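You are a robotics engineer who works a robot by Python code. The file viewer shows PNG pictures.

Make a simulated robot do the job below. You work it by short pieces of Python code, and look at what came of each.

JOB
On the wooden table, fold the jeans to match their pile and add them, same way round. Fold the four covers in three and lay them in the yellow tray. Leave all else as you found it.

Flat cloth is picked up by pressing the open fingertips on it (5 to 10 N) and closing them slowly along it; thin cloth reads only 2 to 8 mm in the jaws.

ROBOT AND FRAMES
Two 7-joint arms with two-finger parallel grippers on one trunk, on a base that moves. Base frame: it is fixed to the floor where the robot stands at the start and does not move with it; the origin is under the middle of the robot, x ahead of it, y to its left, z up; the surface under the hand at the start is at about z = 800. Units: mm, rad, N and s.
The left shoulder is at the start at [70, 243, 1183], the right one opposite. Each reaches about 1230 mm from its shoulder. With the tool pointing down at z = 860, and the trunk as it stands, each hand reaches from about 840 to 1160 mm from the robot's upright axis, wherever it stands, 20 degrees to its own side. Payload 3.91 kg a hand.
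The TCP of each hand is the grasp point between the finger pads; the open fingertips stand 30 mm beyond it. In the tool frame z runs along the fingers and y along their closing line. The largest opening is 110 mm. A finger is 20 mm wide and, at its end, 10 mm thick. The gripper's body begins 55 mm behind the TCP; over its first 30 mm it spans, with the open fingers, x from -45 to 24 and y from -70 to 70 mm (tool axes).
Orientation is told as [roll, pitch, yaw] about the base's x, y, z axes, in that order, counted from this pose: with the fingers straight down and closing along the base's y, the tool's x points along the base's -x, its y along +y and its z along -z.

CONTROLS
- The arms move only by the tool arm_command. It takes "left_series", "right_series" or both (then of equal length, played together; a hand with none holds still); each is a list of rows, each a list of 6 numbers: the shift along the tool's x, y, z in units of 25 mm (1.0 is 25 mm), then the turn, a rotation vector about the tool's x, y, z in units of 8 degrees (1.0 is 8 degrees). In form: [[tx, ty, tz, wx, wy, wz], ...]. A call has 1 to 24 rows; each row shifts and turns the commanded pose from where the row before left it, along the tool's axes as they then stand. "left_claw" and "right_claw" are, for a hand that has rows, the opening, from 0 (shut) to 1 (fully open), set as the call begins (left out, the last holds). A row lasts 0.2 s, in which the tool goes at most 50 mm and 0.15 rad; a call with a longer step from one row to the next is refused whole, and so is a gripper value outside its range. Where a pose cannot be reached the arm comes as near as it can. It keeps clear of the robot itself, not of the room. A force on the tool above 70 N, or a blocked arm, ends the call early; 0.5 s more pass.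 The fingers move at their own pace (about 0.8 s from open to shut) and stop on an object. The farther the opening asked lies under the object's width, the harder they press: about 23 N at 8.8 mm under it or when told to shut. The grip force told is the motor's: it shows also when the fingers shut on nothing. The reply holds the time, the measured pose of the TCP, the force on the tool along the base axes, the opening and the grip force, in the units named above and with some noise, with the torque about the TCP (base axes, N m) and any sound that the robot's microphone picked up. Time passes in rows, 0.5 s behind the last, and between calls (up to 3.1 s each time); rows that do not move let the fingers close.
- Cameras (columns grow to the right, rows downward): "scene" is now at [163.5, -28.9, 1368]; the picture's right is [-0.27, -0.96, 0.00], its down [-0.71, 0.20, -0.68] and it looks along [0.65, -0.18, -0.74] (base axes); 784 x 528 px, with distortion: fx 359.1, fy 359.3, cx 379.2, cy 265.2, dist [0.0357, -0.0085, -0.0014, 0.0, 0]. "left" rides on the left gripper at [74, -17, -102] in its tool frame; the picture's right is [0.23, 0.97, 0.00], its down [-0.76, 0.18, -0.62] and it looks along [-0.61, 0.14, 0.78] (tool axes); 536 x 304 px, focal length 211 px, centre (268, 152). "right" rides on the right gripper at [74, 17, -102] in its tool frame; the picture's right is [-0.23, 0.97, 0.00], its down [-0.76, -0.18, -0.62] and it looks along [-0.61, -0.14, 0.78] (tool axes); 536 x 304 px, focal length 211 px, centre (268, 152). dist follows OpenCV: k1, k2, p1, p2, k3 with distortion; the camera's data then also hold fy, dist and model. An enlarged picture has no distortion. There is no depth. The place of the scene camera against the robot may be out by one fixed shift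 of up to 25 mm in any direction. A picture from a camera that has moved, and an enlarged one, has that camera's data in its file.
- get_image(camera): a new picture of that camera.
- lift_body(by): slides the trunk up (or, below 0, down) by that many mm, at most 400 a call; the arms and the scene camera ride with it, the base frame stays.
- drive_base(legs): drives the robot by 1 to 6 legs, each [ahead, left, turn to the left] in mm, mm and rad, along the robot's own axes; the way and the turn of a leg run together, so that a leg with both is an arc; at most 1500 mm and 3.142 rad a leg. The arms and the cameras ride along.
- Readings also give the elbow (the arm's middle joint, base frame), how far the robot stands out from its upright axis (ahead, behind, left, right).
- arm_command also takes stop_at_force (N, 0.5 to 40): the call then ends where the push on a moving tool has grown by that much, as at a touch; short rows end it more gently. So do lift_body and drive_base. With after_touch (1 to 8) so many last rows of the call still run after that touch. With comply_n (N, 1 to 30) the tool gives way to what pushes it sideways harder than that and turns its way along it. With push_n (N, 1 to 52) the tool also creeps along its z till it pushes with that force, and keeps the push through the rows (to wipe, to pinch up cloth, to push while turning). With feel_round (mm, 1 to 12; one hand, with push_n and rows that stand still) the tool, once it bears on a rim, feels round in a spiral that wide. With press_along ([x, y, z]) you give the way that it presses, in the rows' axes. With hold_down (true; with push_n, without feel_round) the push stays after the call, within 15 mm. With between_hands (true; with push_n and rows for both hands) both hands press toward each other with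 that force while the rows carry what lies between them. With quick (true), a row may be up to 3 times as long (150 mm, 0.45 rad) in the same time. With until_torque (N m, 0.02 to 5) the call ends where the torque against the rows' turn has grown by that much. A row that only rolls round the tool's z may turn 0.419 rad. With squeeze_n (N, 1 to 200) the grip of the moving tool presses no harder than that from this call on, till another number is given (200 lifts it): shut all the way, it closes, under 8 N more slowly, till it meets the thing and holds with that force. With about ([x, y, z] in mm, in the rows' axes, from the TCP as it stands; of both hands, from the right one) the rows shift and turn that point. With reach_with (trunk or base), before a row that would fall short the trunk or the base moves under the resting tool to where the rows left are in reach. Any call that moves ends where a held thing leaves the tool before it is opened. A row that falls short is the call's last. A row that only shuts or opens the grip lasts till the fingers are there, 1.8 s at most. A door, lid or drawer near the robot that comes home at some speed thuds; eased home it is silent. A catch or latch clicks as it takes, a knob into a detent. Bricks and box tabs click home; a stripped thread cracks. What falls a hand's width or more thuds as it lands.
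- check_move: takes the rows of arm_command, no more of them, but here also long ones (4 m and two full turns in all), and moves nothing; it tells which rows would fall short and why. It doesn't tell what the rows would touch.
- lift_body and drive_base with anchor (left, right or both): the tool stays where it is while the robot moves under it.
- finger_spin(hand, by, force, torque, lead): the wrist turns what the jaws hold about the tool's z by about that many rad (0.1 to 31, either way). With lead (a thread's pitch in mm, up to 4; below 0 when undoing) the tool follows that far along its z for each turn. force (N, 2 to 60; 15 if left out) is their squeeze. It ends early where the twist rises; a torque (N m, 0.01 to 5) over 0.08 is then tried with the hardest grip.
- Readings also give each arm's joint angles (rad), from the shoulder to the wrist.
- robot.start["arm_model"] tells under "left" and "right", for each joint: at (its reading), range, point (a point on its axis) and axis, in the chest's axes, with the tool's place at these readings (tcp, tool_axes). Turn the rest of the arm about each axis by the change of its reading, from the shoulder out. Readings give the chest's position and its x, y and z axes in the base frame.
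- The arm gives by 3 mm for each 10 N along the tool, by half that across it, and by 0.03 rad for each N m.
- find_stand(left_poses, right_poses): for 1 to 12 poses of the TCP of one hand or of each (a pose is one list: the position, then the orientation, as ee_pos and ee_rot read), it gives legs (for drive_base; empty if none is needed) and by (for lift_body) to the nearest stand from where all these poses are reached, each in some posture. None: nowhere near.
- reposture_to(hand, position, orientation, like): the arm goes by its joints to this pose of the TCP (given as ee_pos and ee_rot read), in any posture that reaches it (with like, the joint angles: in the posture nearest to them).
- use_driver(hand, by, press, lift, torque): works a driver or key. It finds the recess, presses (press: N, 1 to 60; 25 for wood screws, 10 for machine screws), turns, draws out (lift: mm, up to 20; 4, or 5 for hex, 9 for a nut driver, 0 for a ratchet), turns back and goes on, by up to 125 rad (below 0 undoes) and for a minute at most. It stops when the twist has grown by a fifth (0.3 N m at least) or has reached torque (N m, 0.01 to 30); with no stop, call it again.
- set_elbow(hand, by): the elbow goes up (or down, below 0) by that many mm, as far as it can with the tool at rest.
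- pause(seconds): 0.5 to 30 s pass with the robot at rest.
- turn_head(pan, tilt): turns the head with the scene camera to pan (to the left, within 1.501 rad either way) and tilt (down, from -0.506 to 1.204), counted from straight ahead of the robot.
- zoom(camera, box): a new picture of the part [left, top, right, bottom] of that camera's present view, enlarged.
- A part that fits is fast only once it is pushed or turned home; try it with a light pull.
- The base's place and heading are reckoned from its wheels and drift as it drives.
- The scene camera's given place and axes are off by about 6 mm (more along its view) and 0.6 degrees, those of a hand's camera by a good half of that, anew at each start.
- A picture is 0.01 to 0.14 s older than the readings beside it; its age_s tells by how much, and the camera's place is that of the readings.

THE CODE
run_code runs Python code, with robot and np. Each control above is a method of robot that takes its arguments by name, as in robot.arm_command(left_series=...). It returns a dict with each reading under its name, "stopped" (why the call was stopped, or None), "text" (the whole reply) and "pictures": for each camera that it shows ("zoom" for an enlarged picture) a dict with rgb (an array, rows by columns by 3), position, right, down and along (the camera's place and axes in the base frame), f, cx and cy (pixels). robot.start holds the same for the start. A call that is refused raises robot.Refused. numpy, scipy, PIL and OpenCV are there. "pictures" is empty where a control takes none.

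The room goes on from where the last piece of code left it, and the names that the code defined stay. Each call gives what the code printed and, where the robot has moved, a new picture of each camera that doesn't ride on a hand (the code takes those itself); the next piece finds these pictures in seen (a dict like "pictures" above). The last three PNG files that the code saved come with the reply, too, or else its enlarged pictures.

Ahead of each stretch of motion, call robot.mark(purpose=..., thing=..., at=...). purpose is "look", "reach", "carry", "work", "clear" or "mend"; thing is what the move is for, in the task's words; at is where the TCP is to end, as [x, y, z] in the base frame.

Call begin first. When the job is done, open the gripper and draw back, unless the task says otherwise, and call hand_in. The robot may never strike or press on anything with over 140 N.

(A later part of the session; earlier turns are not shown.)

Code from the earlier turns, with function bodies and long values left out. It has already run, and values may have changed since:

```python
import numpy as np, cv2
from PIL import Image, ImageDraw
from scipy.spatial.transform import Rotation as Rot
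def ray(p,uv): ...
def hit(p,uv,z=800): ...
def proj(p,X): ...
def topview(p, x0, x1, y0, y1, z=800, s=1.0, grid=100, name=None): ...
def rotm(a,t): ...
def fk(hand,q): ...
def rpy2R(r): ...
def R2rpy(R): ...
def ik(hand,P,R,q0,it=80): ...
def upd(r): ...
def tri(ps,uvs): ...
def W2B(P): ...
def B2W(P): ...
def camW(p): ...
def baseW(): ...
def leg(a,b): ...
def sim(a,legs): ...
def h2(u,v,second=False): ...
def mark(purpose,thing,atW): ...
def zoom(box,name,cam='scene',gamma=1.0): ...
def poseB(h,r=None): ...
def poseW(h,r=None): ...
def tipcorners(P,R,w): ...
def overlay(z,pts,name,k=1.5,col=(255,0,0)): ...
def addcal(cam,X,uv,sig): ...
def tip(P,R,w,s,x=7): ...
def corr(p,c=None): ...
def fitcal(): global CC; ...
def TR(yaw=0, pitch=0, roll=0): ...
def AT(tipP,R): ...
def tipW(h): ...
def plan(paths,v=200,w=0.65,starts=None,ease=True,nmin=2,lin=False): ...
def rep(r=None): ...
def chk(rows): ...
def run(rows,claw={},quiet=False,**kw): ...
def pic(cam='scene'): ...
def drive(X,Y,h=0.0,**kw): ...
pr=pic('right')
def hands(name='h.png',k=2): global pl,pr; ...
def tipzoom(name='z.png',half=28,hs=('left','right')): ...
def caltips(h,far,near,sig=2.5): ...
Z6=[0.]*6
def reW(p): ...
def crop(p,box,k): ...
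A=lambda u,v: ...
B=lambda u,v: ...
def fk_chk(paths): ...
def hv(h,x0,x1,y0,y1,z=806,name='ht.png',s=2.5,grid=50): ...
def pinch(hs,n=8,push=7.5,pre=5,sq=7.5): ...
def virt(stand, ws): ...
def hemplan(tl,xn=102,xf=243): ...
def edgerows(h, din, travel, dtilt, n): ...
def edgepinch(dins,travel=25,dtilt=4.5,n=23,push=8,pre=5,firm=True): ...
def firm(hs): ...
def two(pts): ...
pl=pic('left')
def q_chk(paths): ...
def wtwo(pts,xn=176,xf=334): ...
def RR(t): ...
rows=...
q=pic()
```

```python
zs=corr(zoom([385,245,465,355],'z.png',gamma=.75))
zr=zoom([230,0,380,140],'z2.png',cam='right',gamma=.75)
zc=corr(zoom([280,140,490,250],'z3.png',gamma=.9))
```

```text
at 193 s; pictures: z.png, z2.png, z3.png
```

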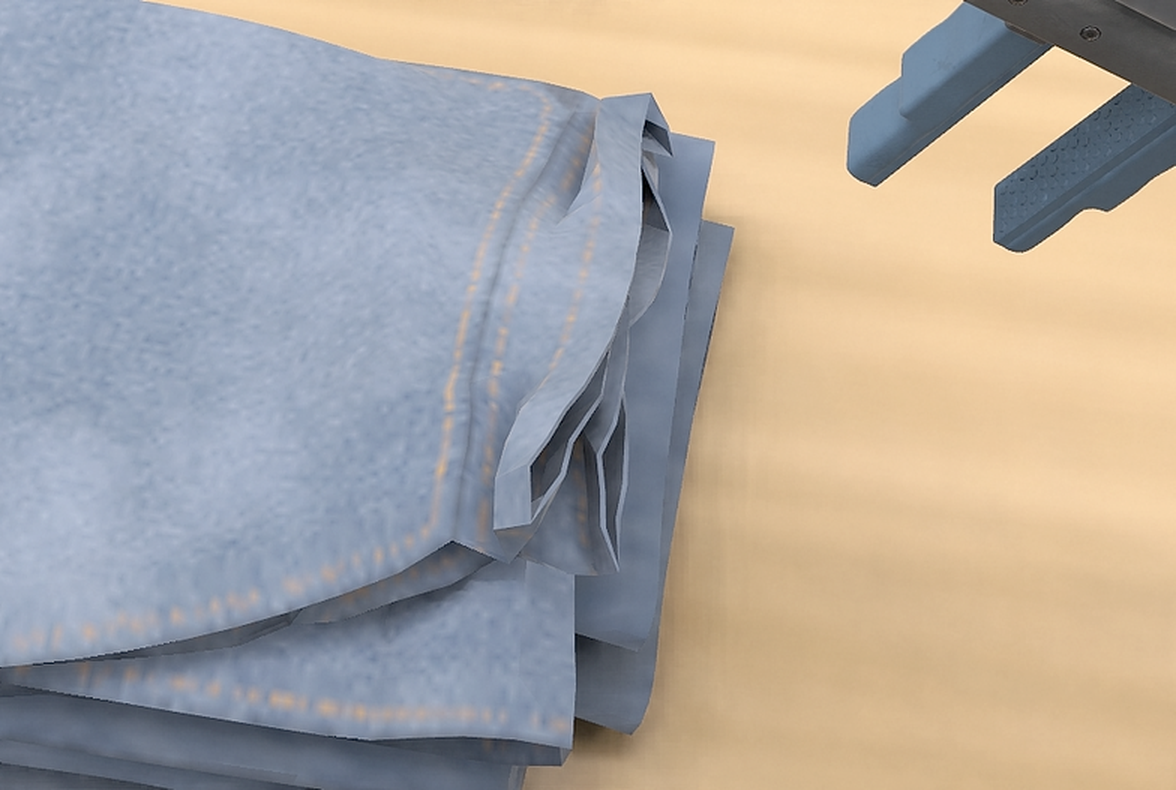

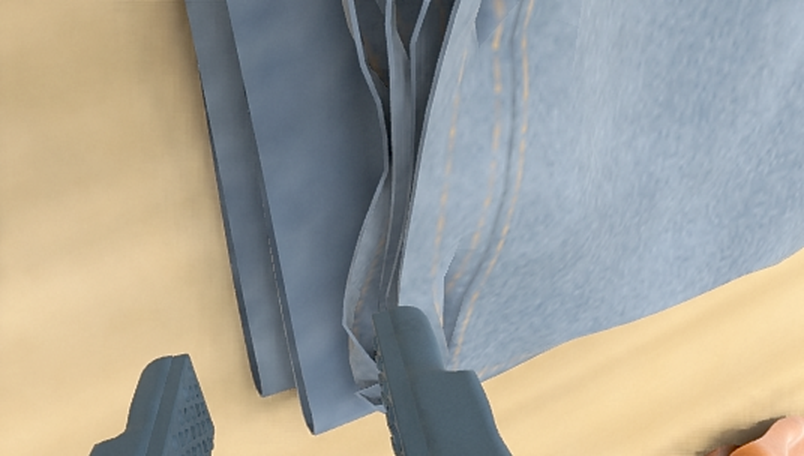

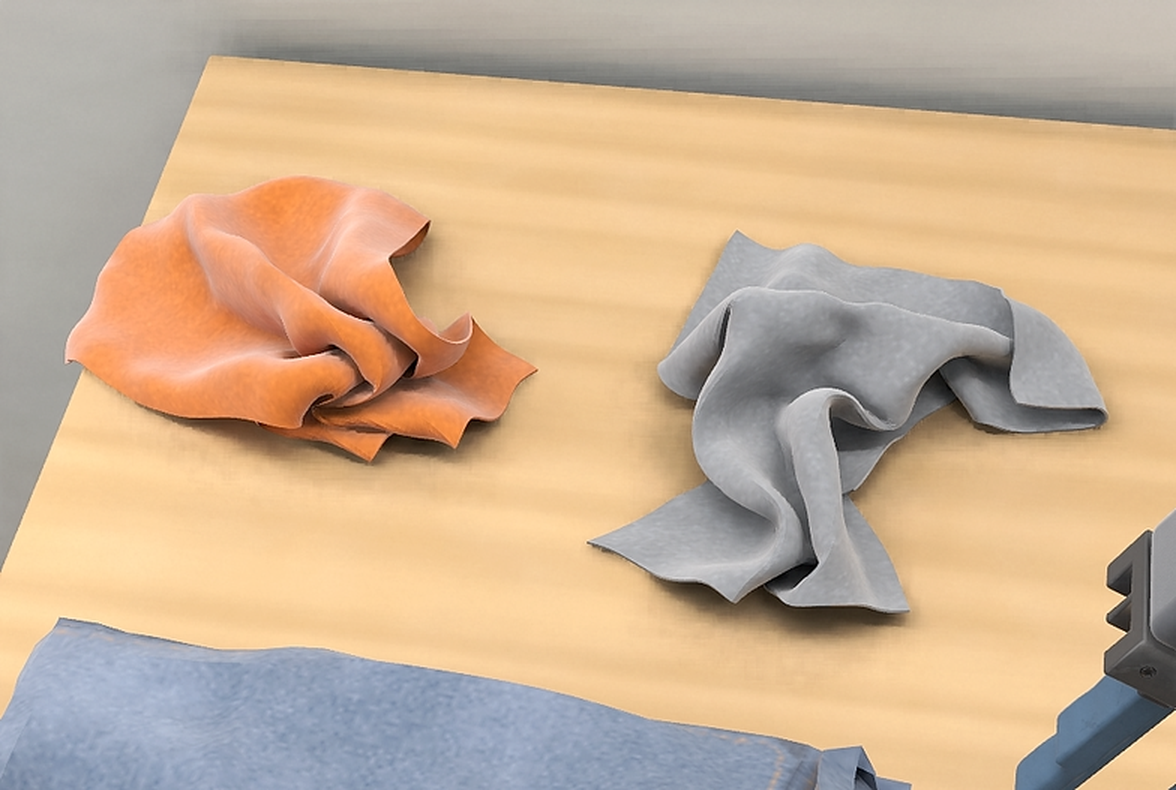

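```python
print(hit(zc,[B(587,543),B(737,603),B(790,605),B(908,610),B(845,497),B(710,480),B(737,231),B(1012,402)],803).round())
mark('reach','grey cover',[470,1790,940])
rows=plan({'left':[AT([370,1880,975],TR(-70,0,-8)),AT([465,1790,910],TR(-105))],'right':[AT([340,1620,965],TR(55,0,8)),AT([455,1640,910],TR(90))]},v=210,w=.72)
if 'every row' in chk(rows): run(rows,claw={'left':.42,'right':.42})
hands()
a=topview(pl,380,640,1620,1870,z=803,s=2.5,grid=50); b=topview(pr,380,640,1560,1810,z=803,s=2.5,grid=50)
Image.fromarray(np.hstack([a,b])).save('ht.png')
```

```text
[[ 463. 1802.  803.]
 [ 433. 1724.  803.]
 [ 435. 1698.  803.]
 [ 439. 1640.  803.]
 [ 512. 1674.  803.]
 [ 516. 1744.  803.]
 [ 718. 1746.  803.]
 [ 595. 1589.  803.]]
14 rows: every row is in reach
L tip [ 465.4 1790.1  909. ] rpy [  -0.3    0.3 -105. ] F [-0.3  0.3  0.1] w 46.5 g 0.0 elb [ 119. 2149. 1237.]
R tip [ 455.2 1640.5  908.8] rpy [ 0.3  0.1 89.9] F [-0.2 -0.  -0.1] w 46.5 g 0.1 elb [ 178. 1237. 1275.]
t 196.5 stopped None ["left joints allow a turn about the tool's z of: [1.92, -4.712]", "right joints allow a turn about the tool's z of: [3.491, -2.443]"]
at 197 s; pictures: scene, h.png, ht.png
```

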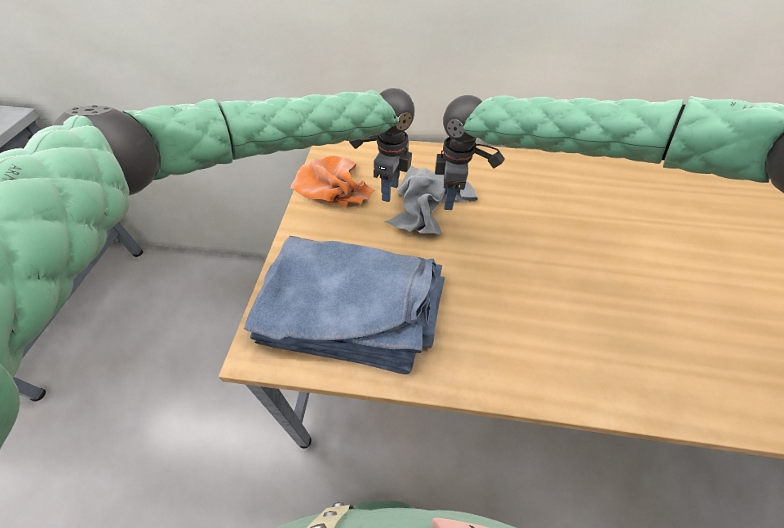

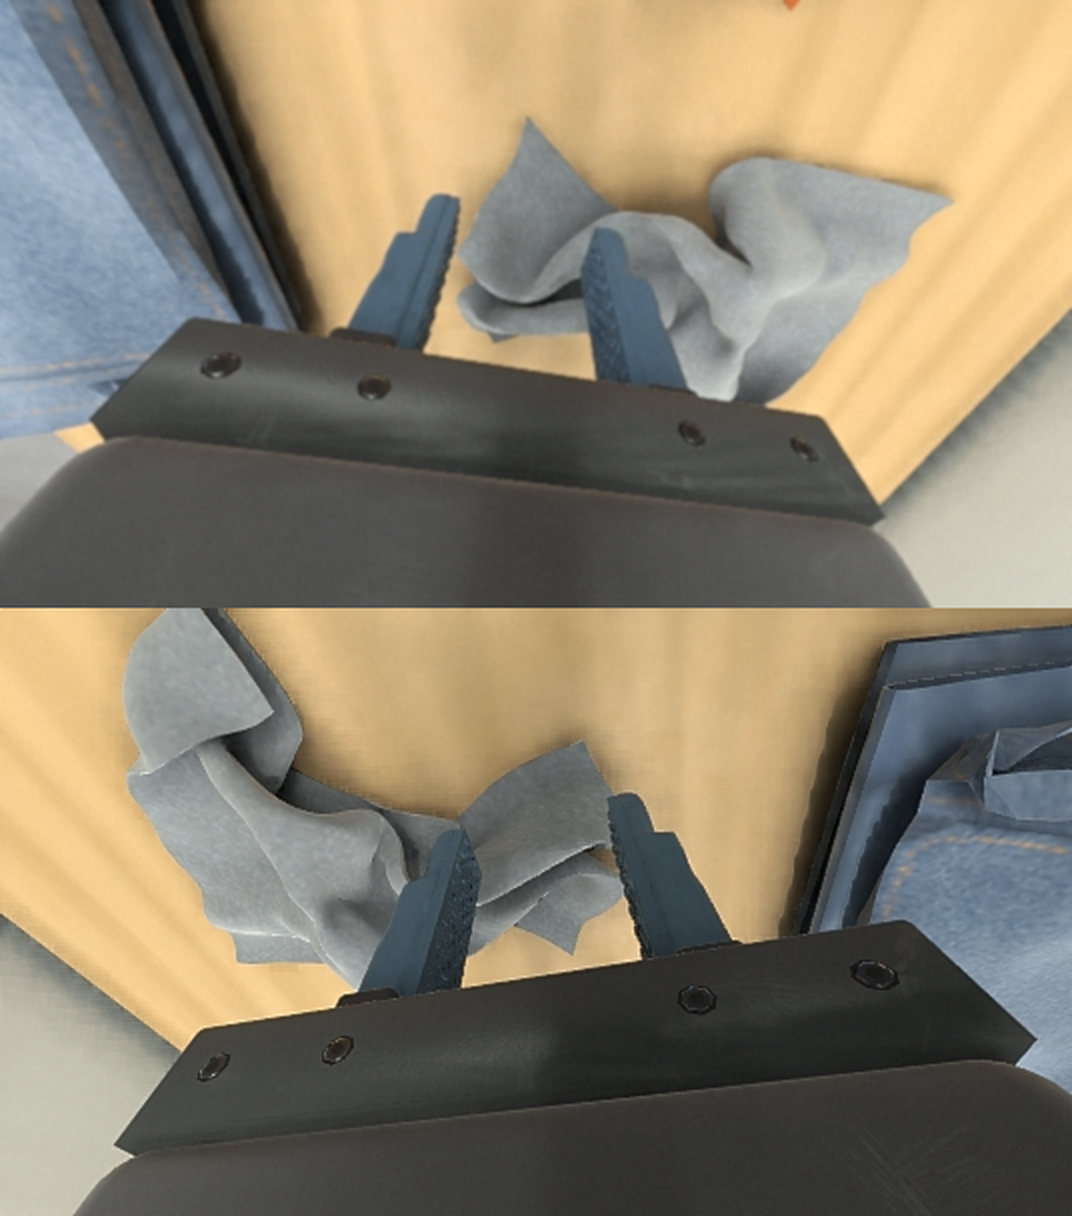

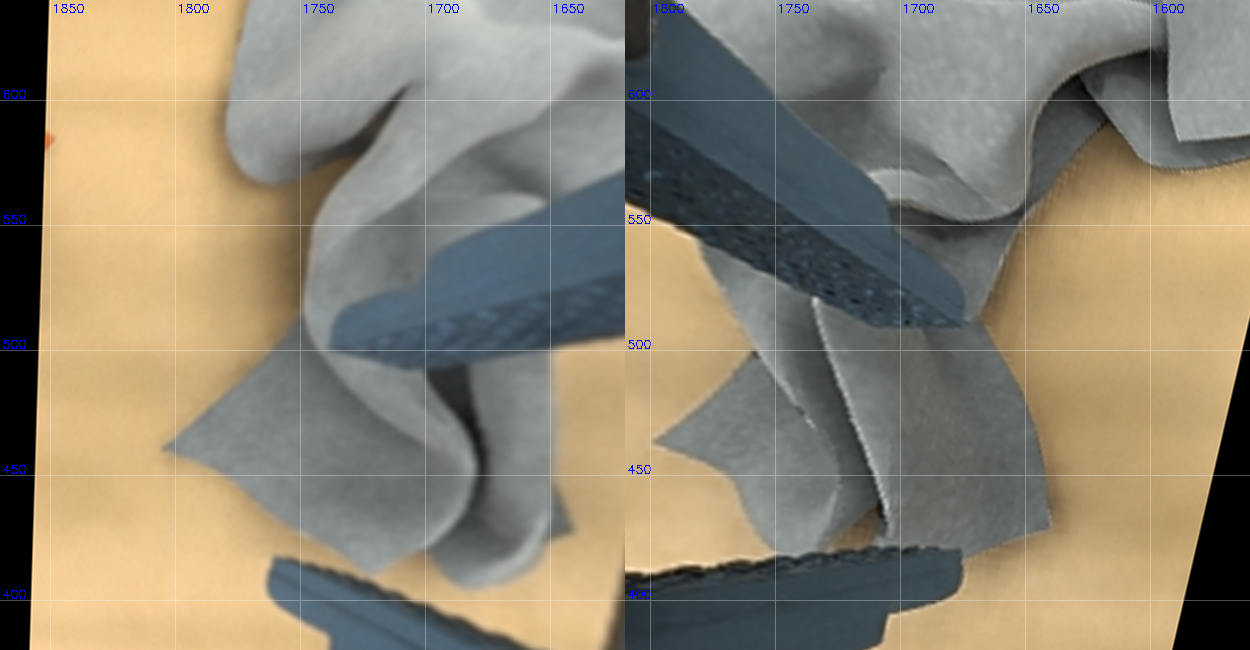

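```python
mark('reach','grey cover',[466,1780,832])
rows=plan({'left':[AT([466,1781,860],TR(-116)),AT([466,1781,806],TR(-116))],'right':[AT([439,1657,860],TR(101)),AT([439,1657,806],TR(101))]},v=140)
if 'every row' in chk(rows):
    run(rows,quiet=True)
    hands('h0.png')
    mark('work','grey cover',[466,1780,831])
    pinch(['left','right'],n=4,push=6,pre=4)
    hands()
```

```text
5 rows: every row is in reach
pressed [(array([ 466.1, 1780.3,  801.7]), [1.4, 0.5, 5.8]), (array([ 439.3, 1657.6,  801.6]), [0.6, 0.7, 5.7])]
soft [(3.4, 7.6), (9.8, 7.6)]
L tip [ 466.3 1780.1  801.9] rpy [   0.5   -0.4 -116.2] F [-1.1  0.7  6.3] w 3.1 g 22.6 elb [ 113. 2115. 1185.]
R tip [ 439.5 1657.5  801.8] rpy [ -0.3  -0.2 101.1] F [0.4 0.4 5.5] w 3.6 g 23.6 elb [ 176. 1267. 1221.]
t 204.4 stopped None ['left_mean force: [0.5, 0.92, 6.09]', 'right_mean force: [-0.15, -0.67, 5.8]', "left joints allow a turn about the tool's z of: [1.745, -4.363]", "right joints allow a turn about the tool's z of: [3.84, -2.269]"]
at 204 s; pictures: scene, h0.png, h.png
```

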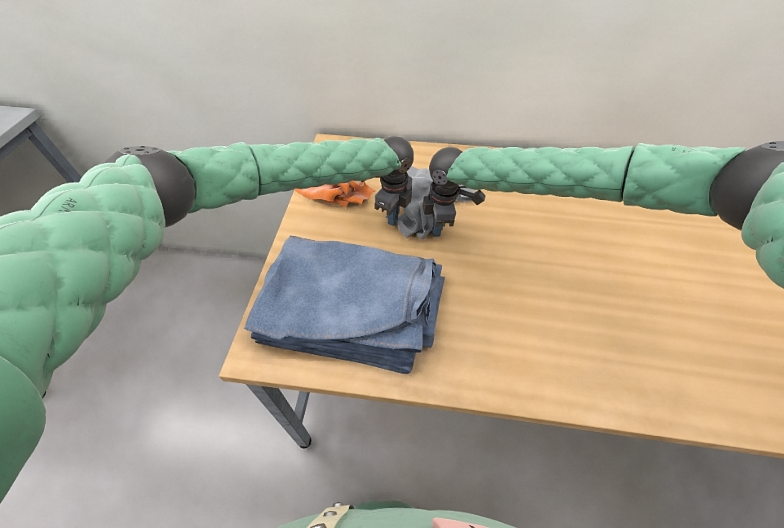

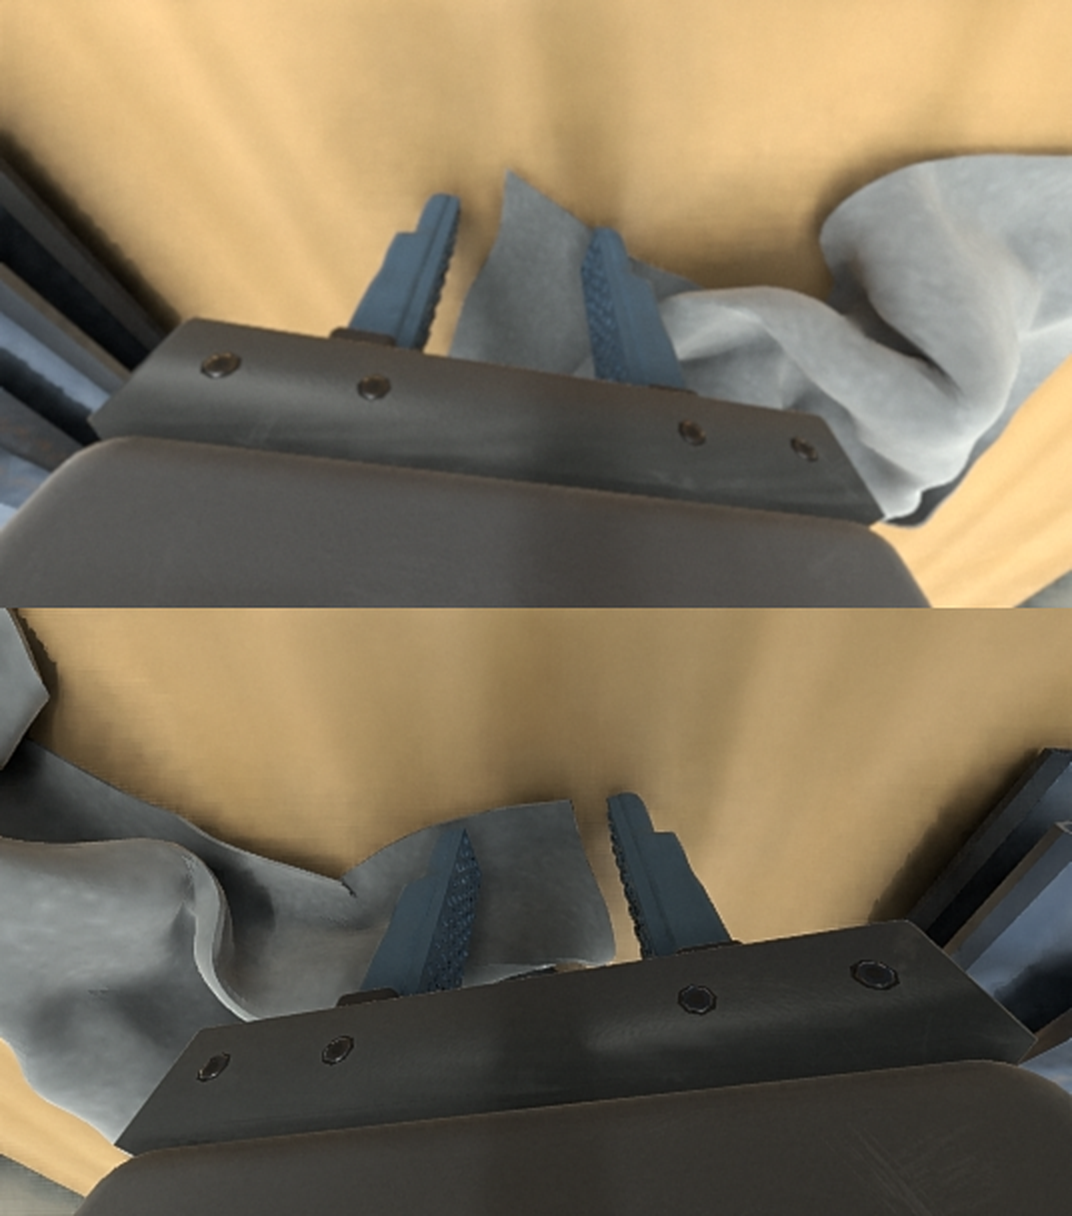

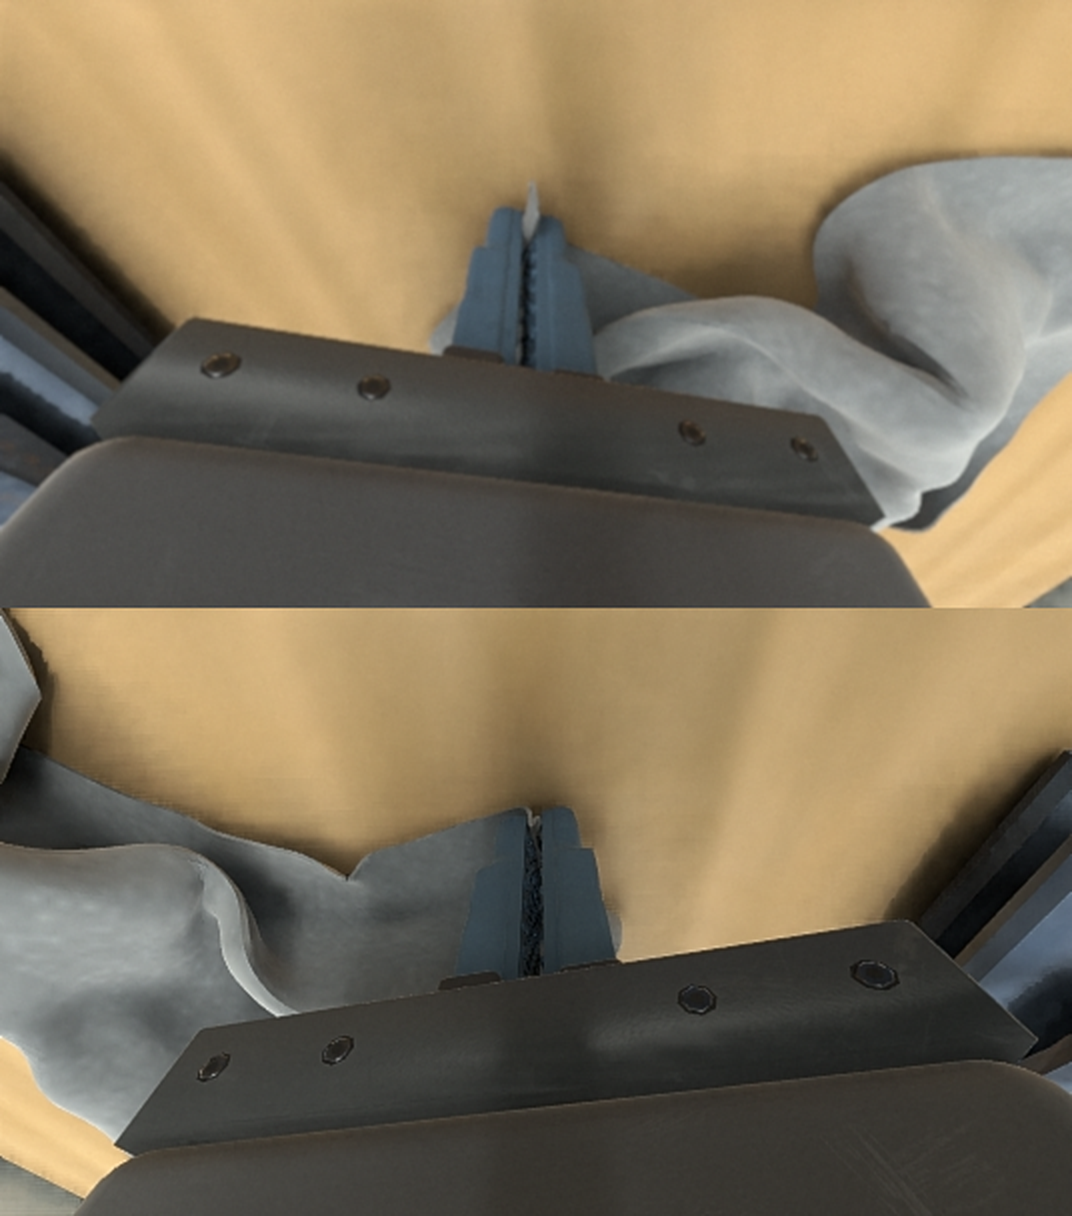

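```python
mark('carry','grey cover',[440,1720,1190])
rows=plan({'left':[AT([490,1785,900],TR(-102)),AT([500,1775,1050],TR(-92)),AT([440,1700,1160],TR(-90))],'right':[AT([480,1630,900],TR(95)),AT([500,1580,1050],TR(90)),AT([440,1490,1160],TR(90))]},v=170)
if 'every row' in chk(rows): run(rows)
zoom([360,60,600,260],'z.png');
```

```text
14 rows: every row is in reach
L tip [ 439.3 1698.2 1157.7] rpy [ -0.2   0.2 -90.1] F [-0.1  0.1  0.1] w 3.0 g 22.5 elb [ 151. 2117. 1346.]
R tip [ 438.6 1491.  1159.4] rpy [ 0.1  0.  90. ] F [-0.1 -0.1 -0.3] w 3.6 g 22.3 elb [ 106. 1106. 1389.]
t 208.4 stopped None ["left joints allow a turn about the tool's z of: [2.443, -3.665]", "right joints allow a turn about the tool's z of: [3.491, -2.269]"]
at 209 s; pictures: scene, z.png
```

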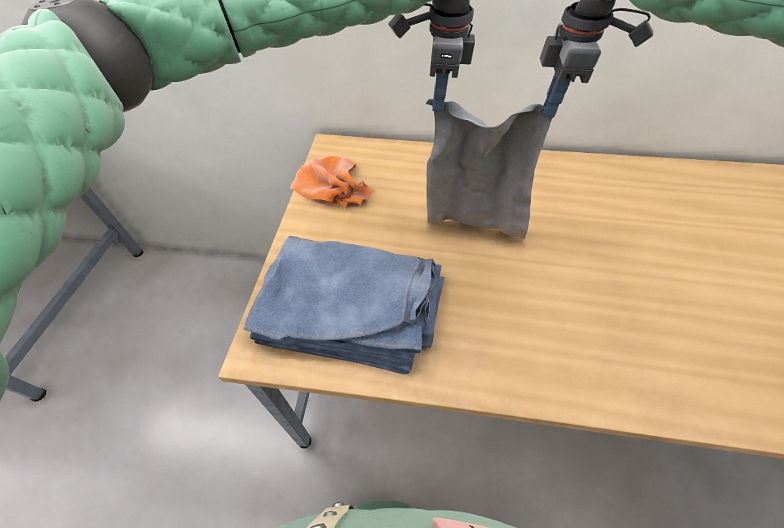

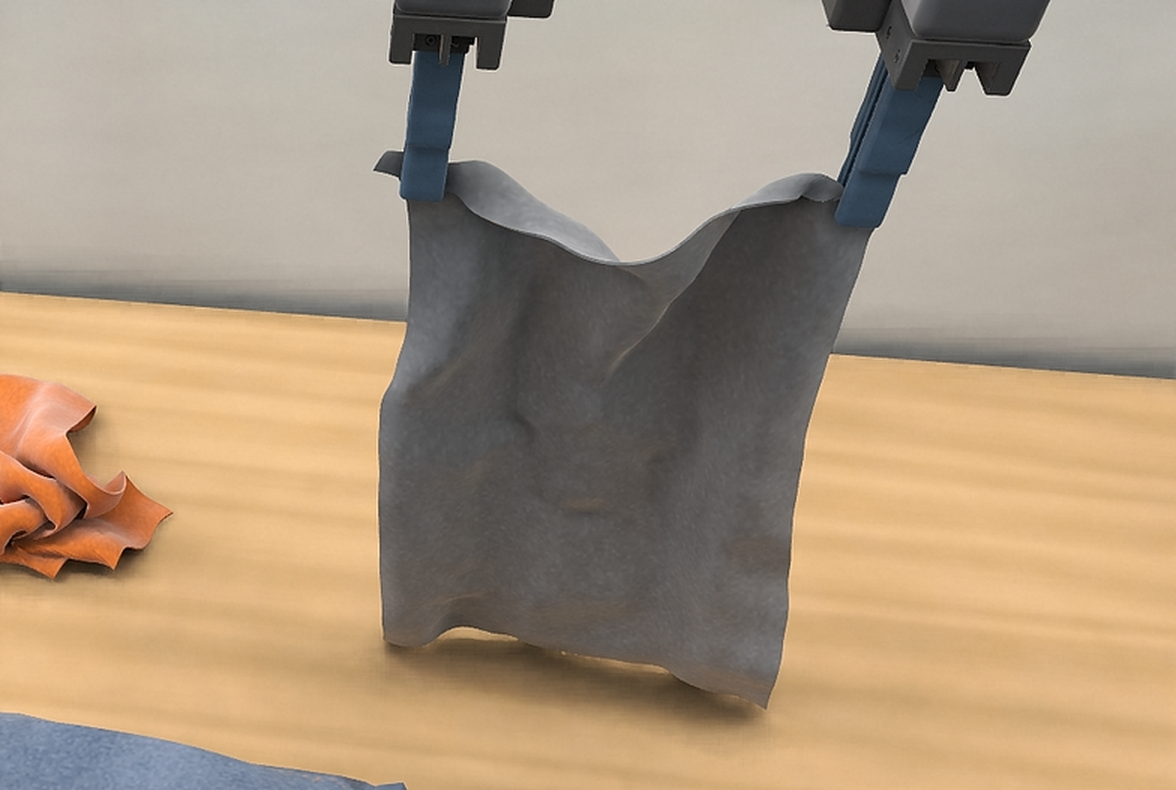

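```python
def hitX(p,uv,X):
    d=ray(p,uv); o=np.array(p['position'],float); return o+d*((X-o[0])/d[:,0])[:,None]
zs=corr(zoom([360,60,600,260],'z.png'))
pts=[B(385,643),B(767,708),B(382,405),B(803,440),B(410,200),B(868,228),B(373,170),B(620,265)]
print(hitX(zs,pts,439).round()); print(hit(zs,pts[:2],802).round())
hands()
```

```text
[[ 439. 1680.  840.]
 [ 439. 1421.  811.]
 [ 439. 1701. 1032.]
 [ 439. 1471. 1031.]
 [ 439. 1700. 1156.]
 [ 439. 1482. 1158.]
 [ 439. 1720. 1170.]
 [ 439. 1592. 1129.]]
[[ 474. 1678.  802.]
 [ 447. 1418.  802.]]
at 209 s; pictures: z.png, h.png
```

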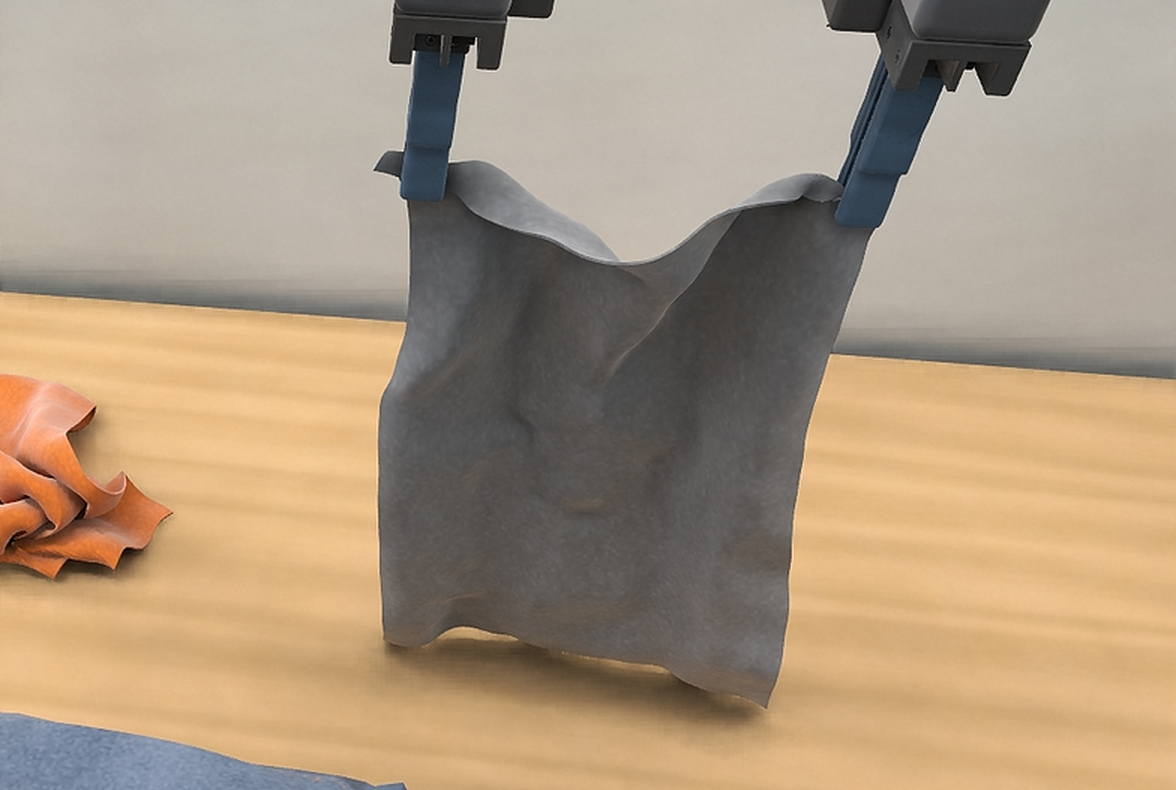

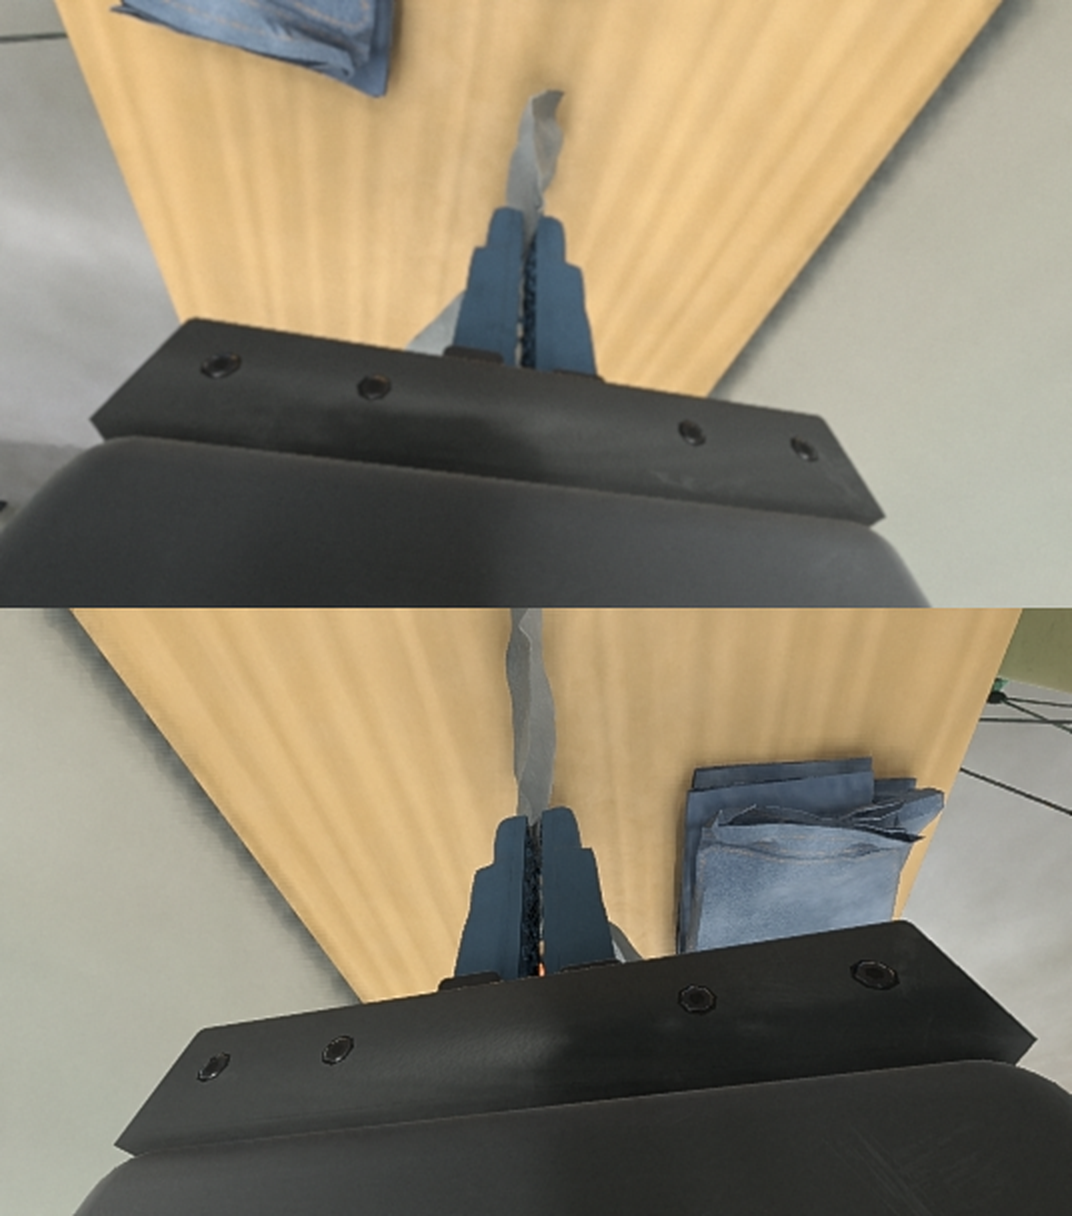

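```python
mark('carry','grey cover',[470,900,1210])
run(plan({'left':[AT([450,1715,1180],TR(-90))],'right':[AT([450,1478,1180],TR(90))]},v=60))
drive(-395,700,0.0); rep()
zs=corr(zoom([300,40,560,270],'z.png'))
q=pic(); topview(q,-50,900,-50,1400,z=802,s=.9,grid=50,name='top0.png');
```

```text
L tip [ 449.5 1715.  1179.7] rpy [ -0.2   0.2 -90.1] F [-0.4 -0.1 -0.2] w 3.0 g 23.2 elb [ 149. 2124. 1357.]
R tip [ 450.6 1479.2 1179.7] rpy [ 0.1  0.  90. ] F [-0.3  0.4 -0.4] w 3.6 g 23.1 elb [ 105. 1105. 1396.]
t 210.9 stopped None ["left joints allow a turn about the tool's z of: [2.443, -3.665]", "right joints allow a turn about the tool's z of: [3.665, -2.269]"]
base [-4.00173e+02  6.84347e+02 -1.50000e-02] None []
L tip [ 449.6  591.8 1179.2] rpy [ -0.2   0.2 -97.8] F [-0.1  0.1 -0.3] w 3.0 g 23.2 elb [ 207. 1039. 1357.]
R tip [ 418.4  357.7 1178.9] rpy [ 0.1  0.1 82.2] F [-0.2  0.5 -0.2] w 3.6 g 23.2 elb [  25.   34. 1396.]
at 219 s; pictures: scene, z.png, top0.png
```

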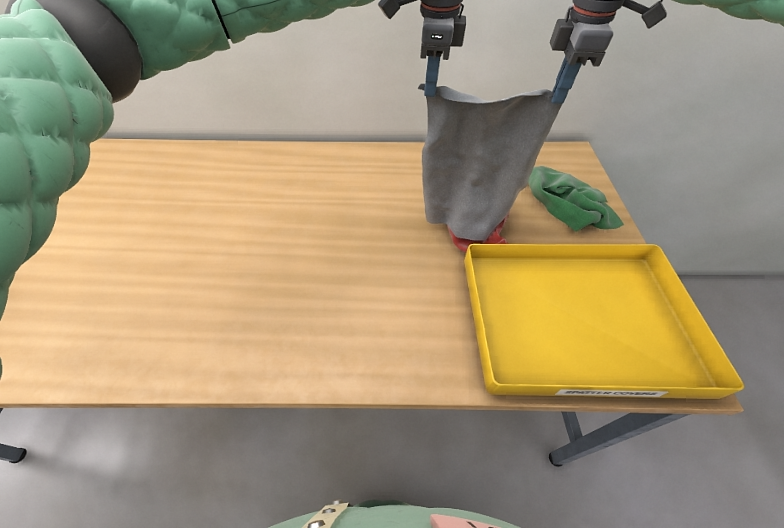

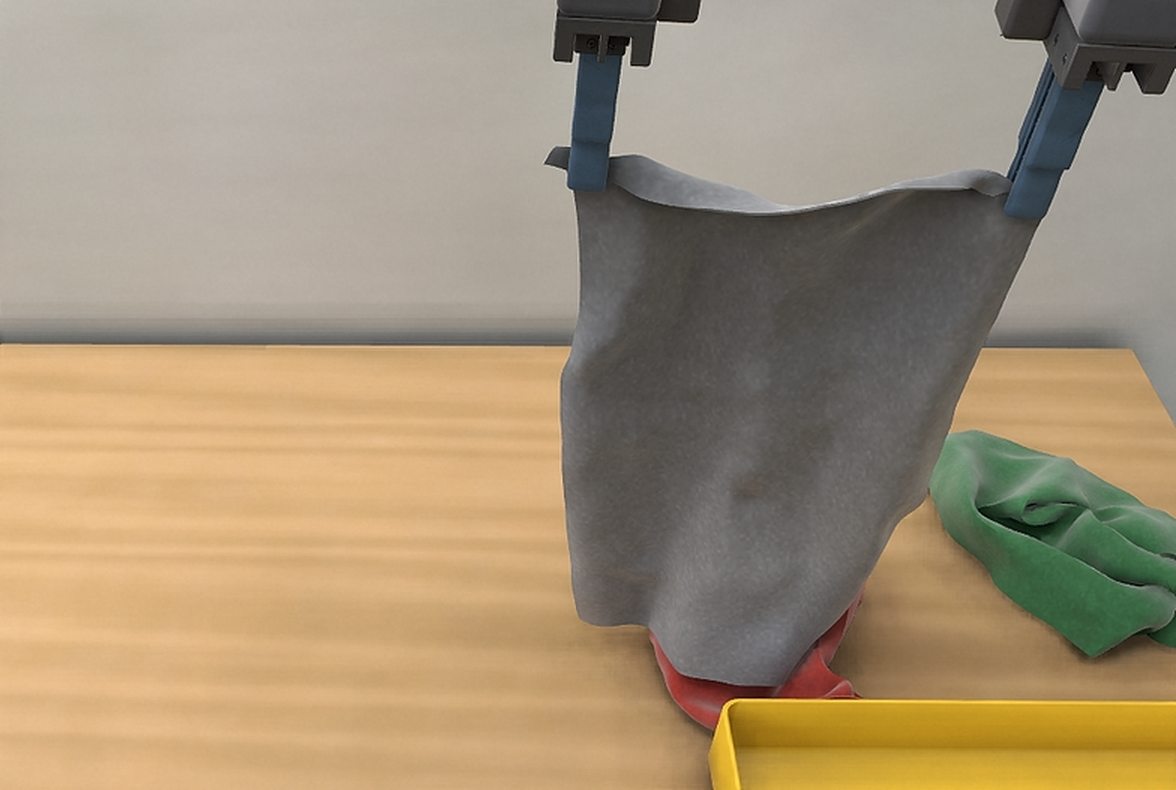

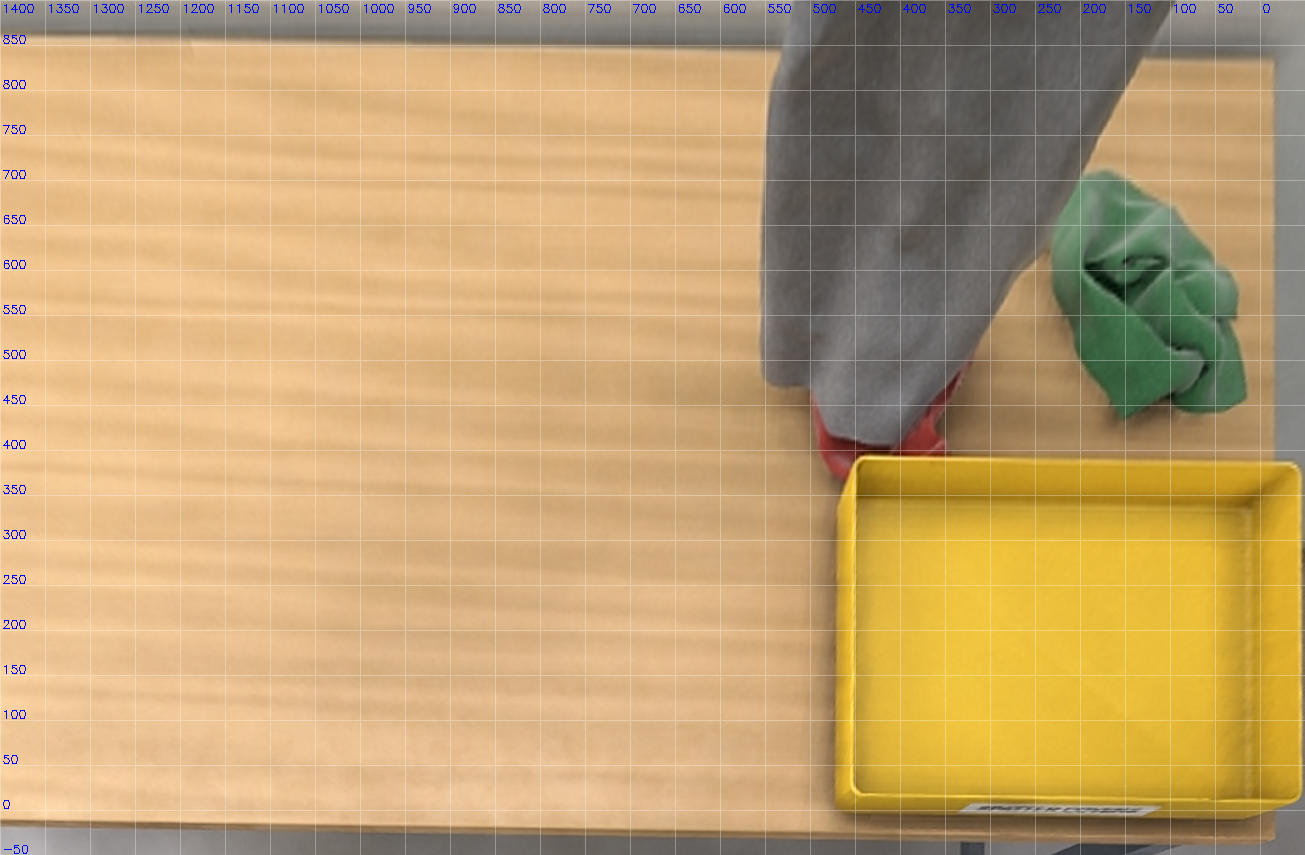

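```python
def pair(X,Yc,z,sep,pitch=0,yaw=0):
    Rz=Rot.from_euler('z',yaw,degrees=True).as_matrix(); c=np.array([X,Yc,z],float); d=Rz@np.array([0,sep/2,0])
    return AT(c+d,Rz@TR(-90,pitch)),AT(c-d,Rz@TR(90,pitch))
def pairs(lst,sep):
    ps=[pair(p[0],p[1],p[2],sep,*p[3:]) for p in lst]
    return {'left':[p[0] for p in ps],'right':[p[1] for p in ps]}
mark('carry','grey cover',[560,950,1220])
rows=plan(pairs([(460,560,1240,0,-5),(530,760,1235,0,-2),(560,830,1190,0,0)],244),v=170)
if 'every row' in chk(rows): run(rows)
zs=corr(zoom([180,0,480,260],'z.png'))
```

```text
14 rows: every row is in reach
L tip [ 560.7  951.8 1189.5] rpy [  0.1  -0.2 -89.9] F [ 0.2  0.1 -0.2] w 3.0 g 22.8 elb [ 129. 1225. 1365.]
R tip [ 560.1  707.  1190.3] rpy [ 0.  -0.1 89.7] F [-0.1  0.8 -0.1] w 3.6 g 22.9 elb [ 201.  339. 1405.]
t 222.9 stopped None ["left joints allow a turn about the tool's z of: [1.92, -3.84]", "right joints allow a turn about the tool's z of: [3.665, -2.269]"]
at 223 s; pictures: scene, z.png
```

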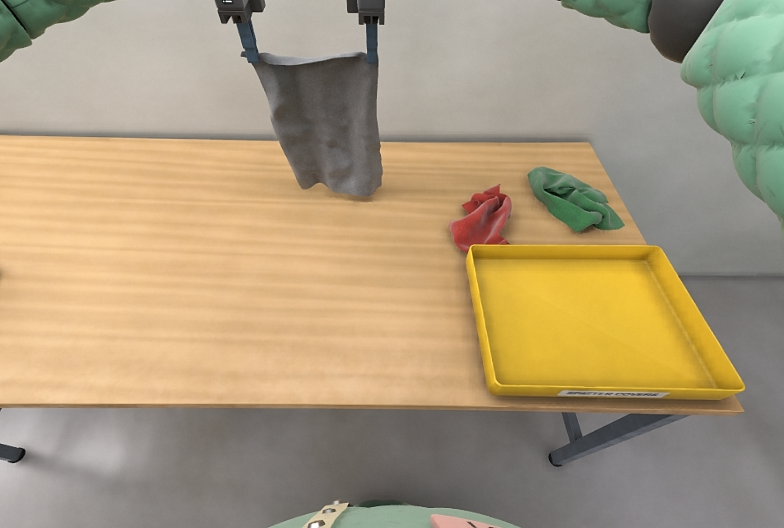

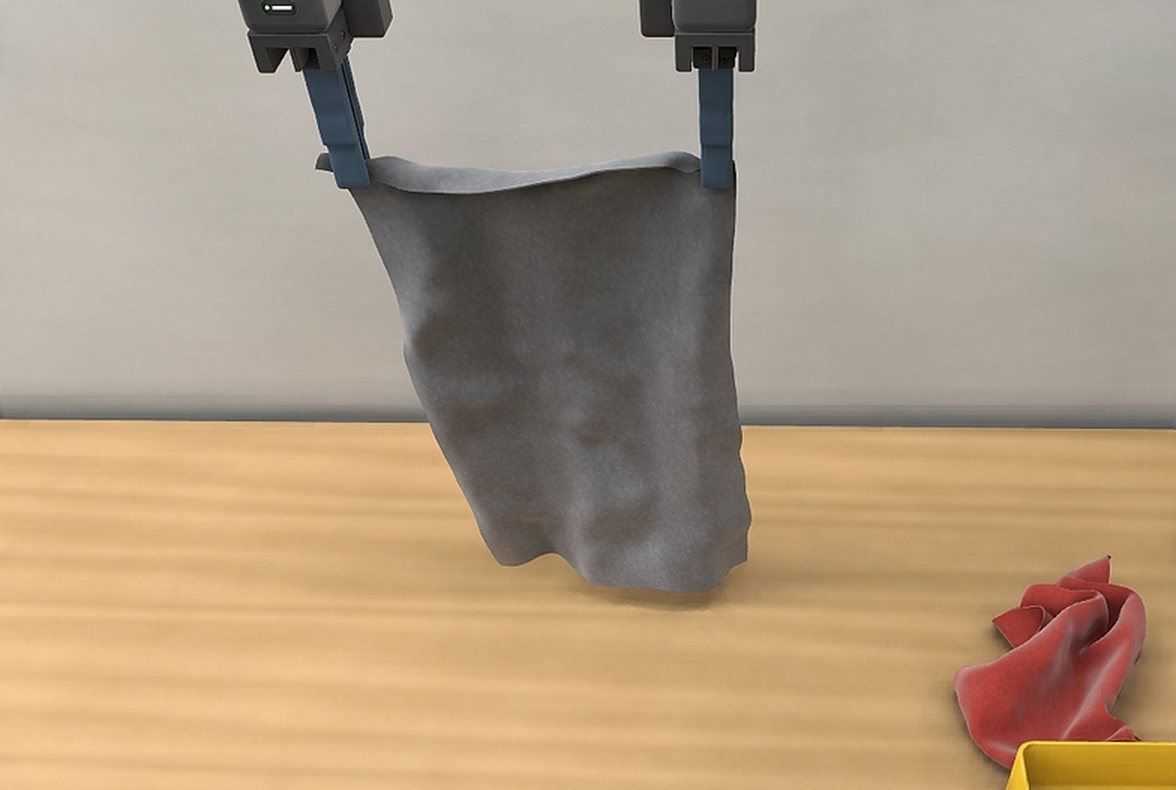

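```python
mark('work','grey cover',[170,955,880])
rows=plan(pairs([(505,830,1125,3),(390,830,1010,10),(260,830,905,18),(170,830,852,20)],250),v=170)
if 'every row' in chk(rows): run(rows)
def tv(x0,x1,y0,y1,z=803,s=2,name='top0.png'):
    q=pic(); c=proj(q,[[x0,y0,z],[x0,y1,z],[x1,y0,z],[x1,y1,z]])
    box=[max(0,int(c[:,0].min())),max(0,int(c[:,1].min())),min(784,int(c[:,0].max())+1),min(528,int(c[:,1].max())+1)]
    zz=corr(camW(robot.zoom(camera='scene',box=box)['pictures']['zoom']))
    topview(zz,x0,x1,y0,y1,z=z,s=s,grid=50,name=name); return zz
tv(80,620,600,1060,s=1.8); hands()
```

```text
17 rows: every row is in reach
L tip [168.9 956.8 852.2] rpy [ 19.6  -0.2 -90.1] F [ 0.4 -2.1  0.1] w 3.0 g 22.8 elb [ -94. 1393. 1228.]
R tip [170.6 703.3 851.5] rpy [-19.9   0.1  90.3] F [0.2 1.8 0. ] w 3.6 g 23.0 elb [ 133.  225. 1209.]
t 227.3 stopped None ["left joints allow a turn about the tool's z of: [3.142, -4.712]", "right joints allow a turn about the tool's z of: [4.189, -3.84]"]
at 227 s; pictures: scene, top0.png, h.png
```

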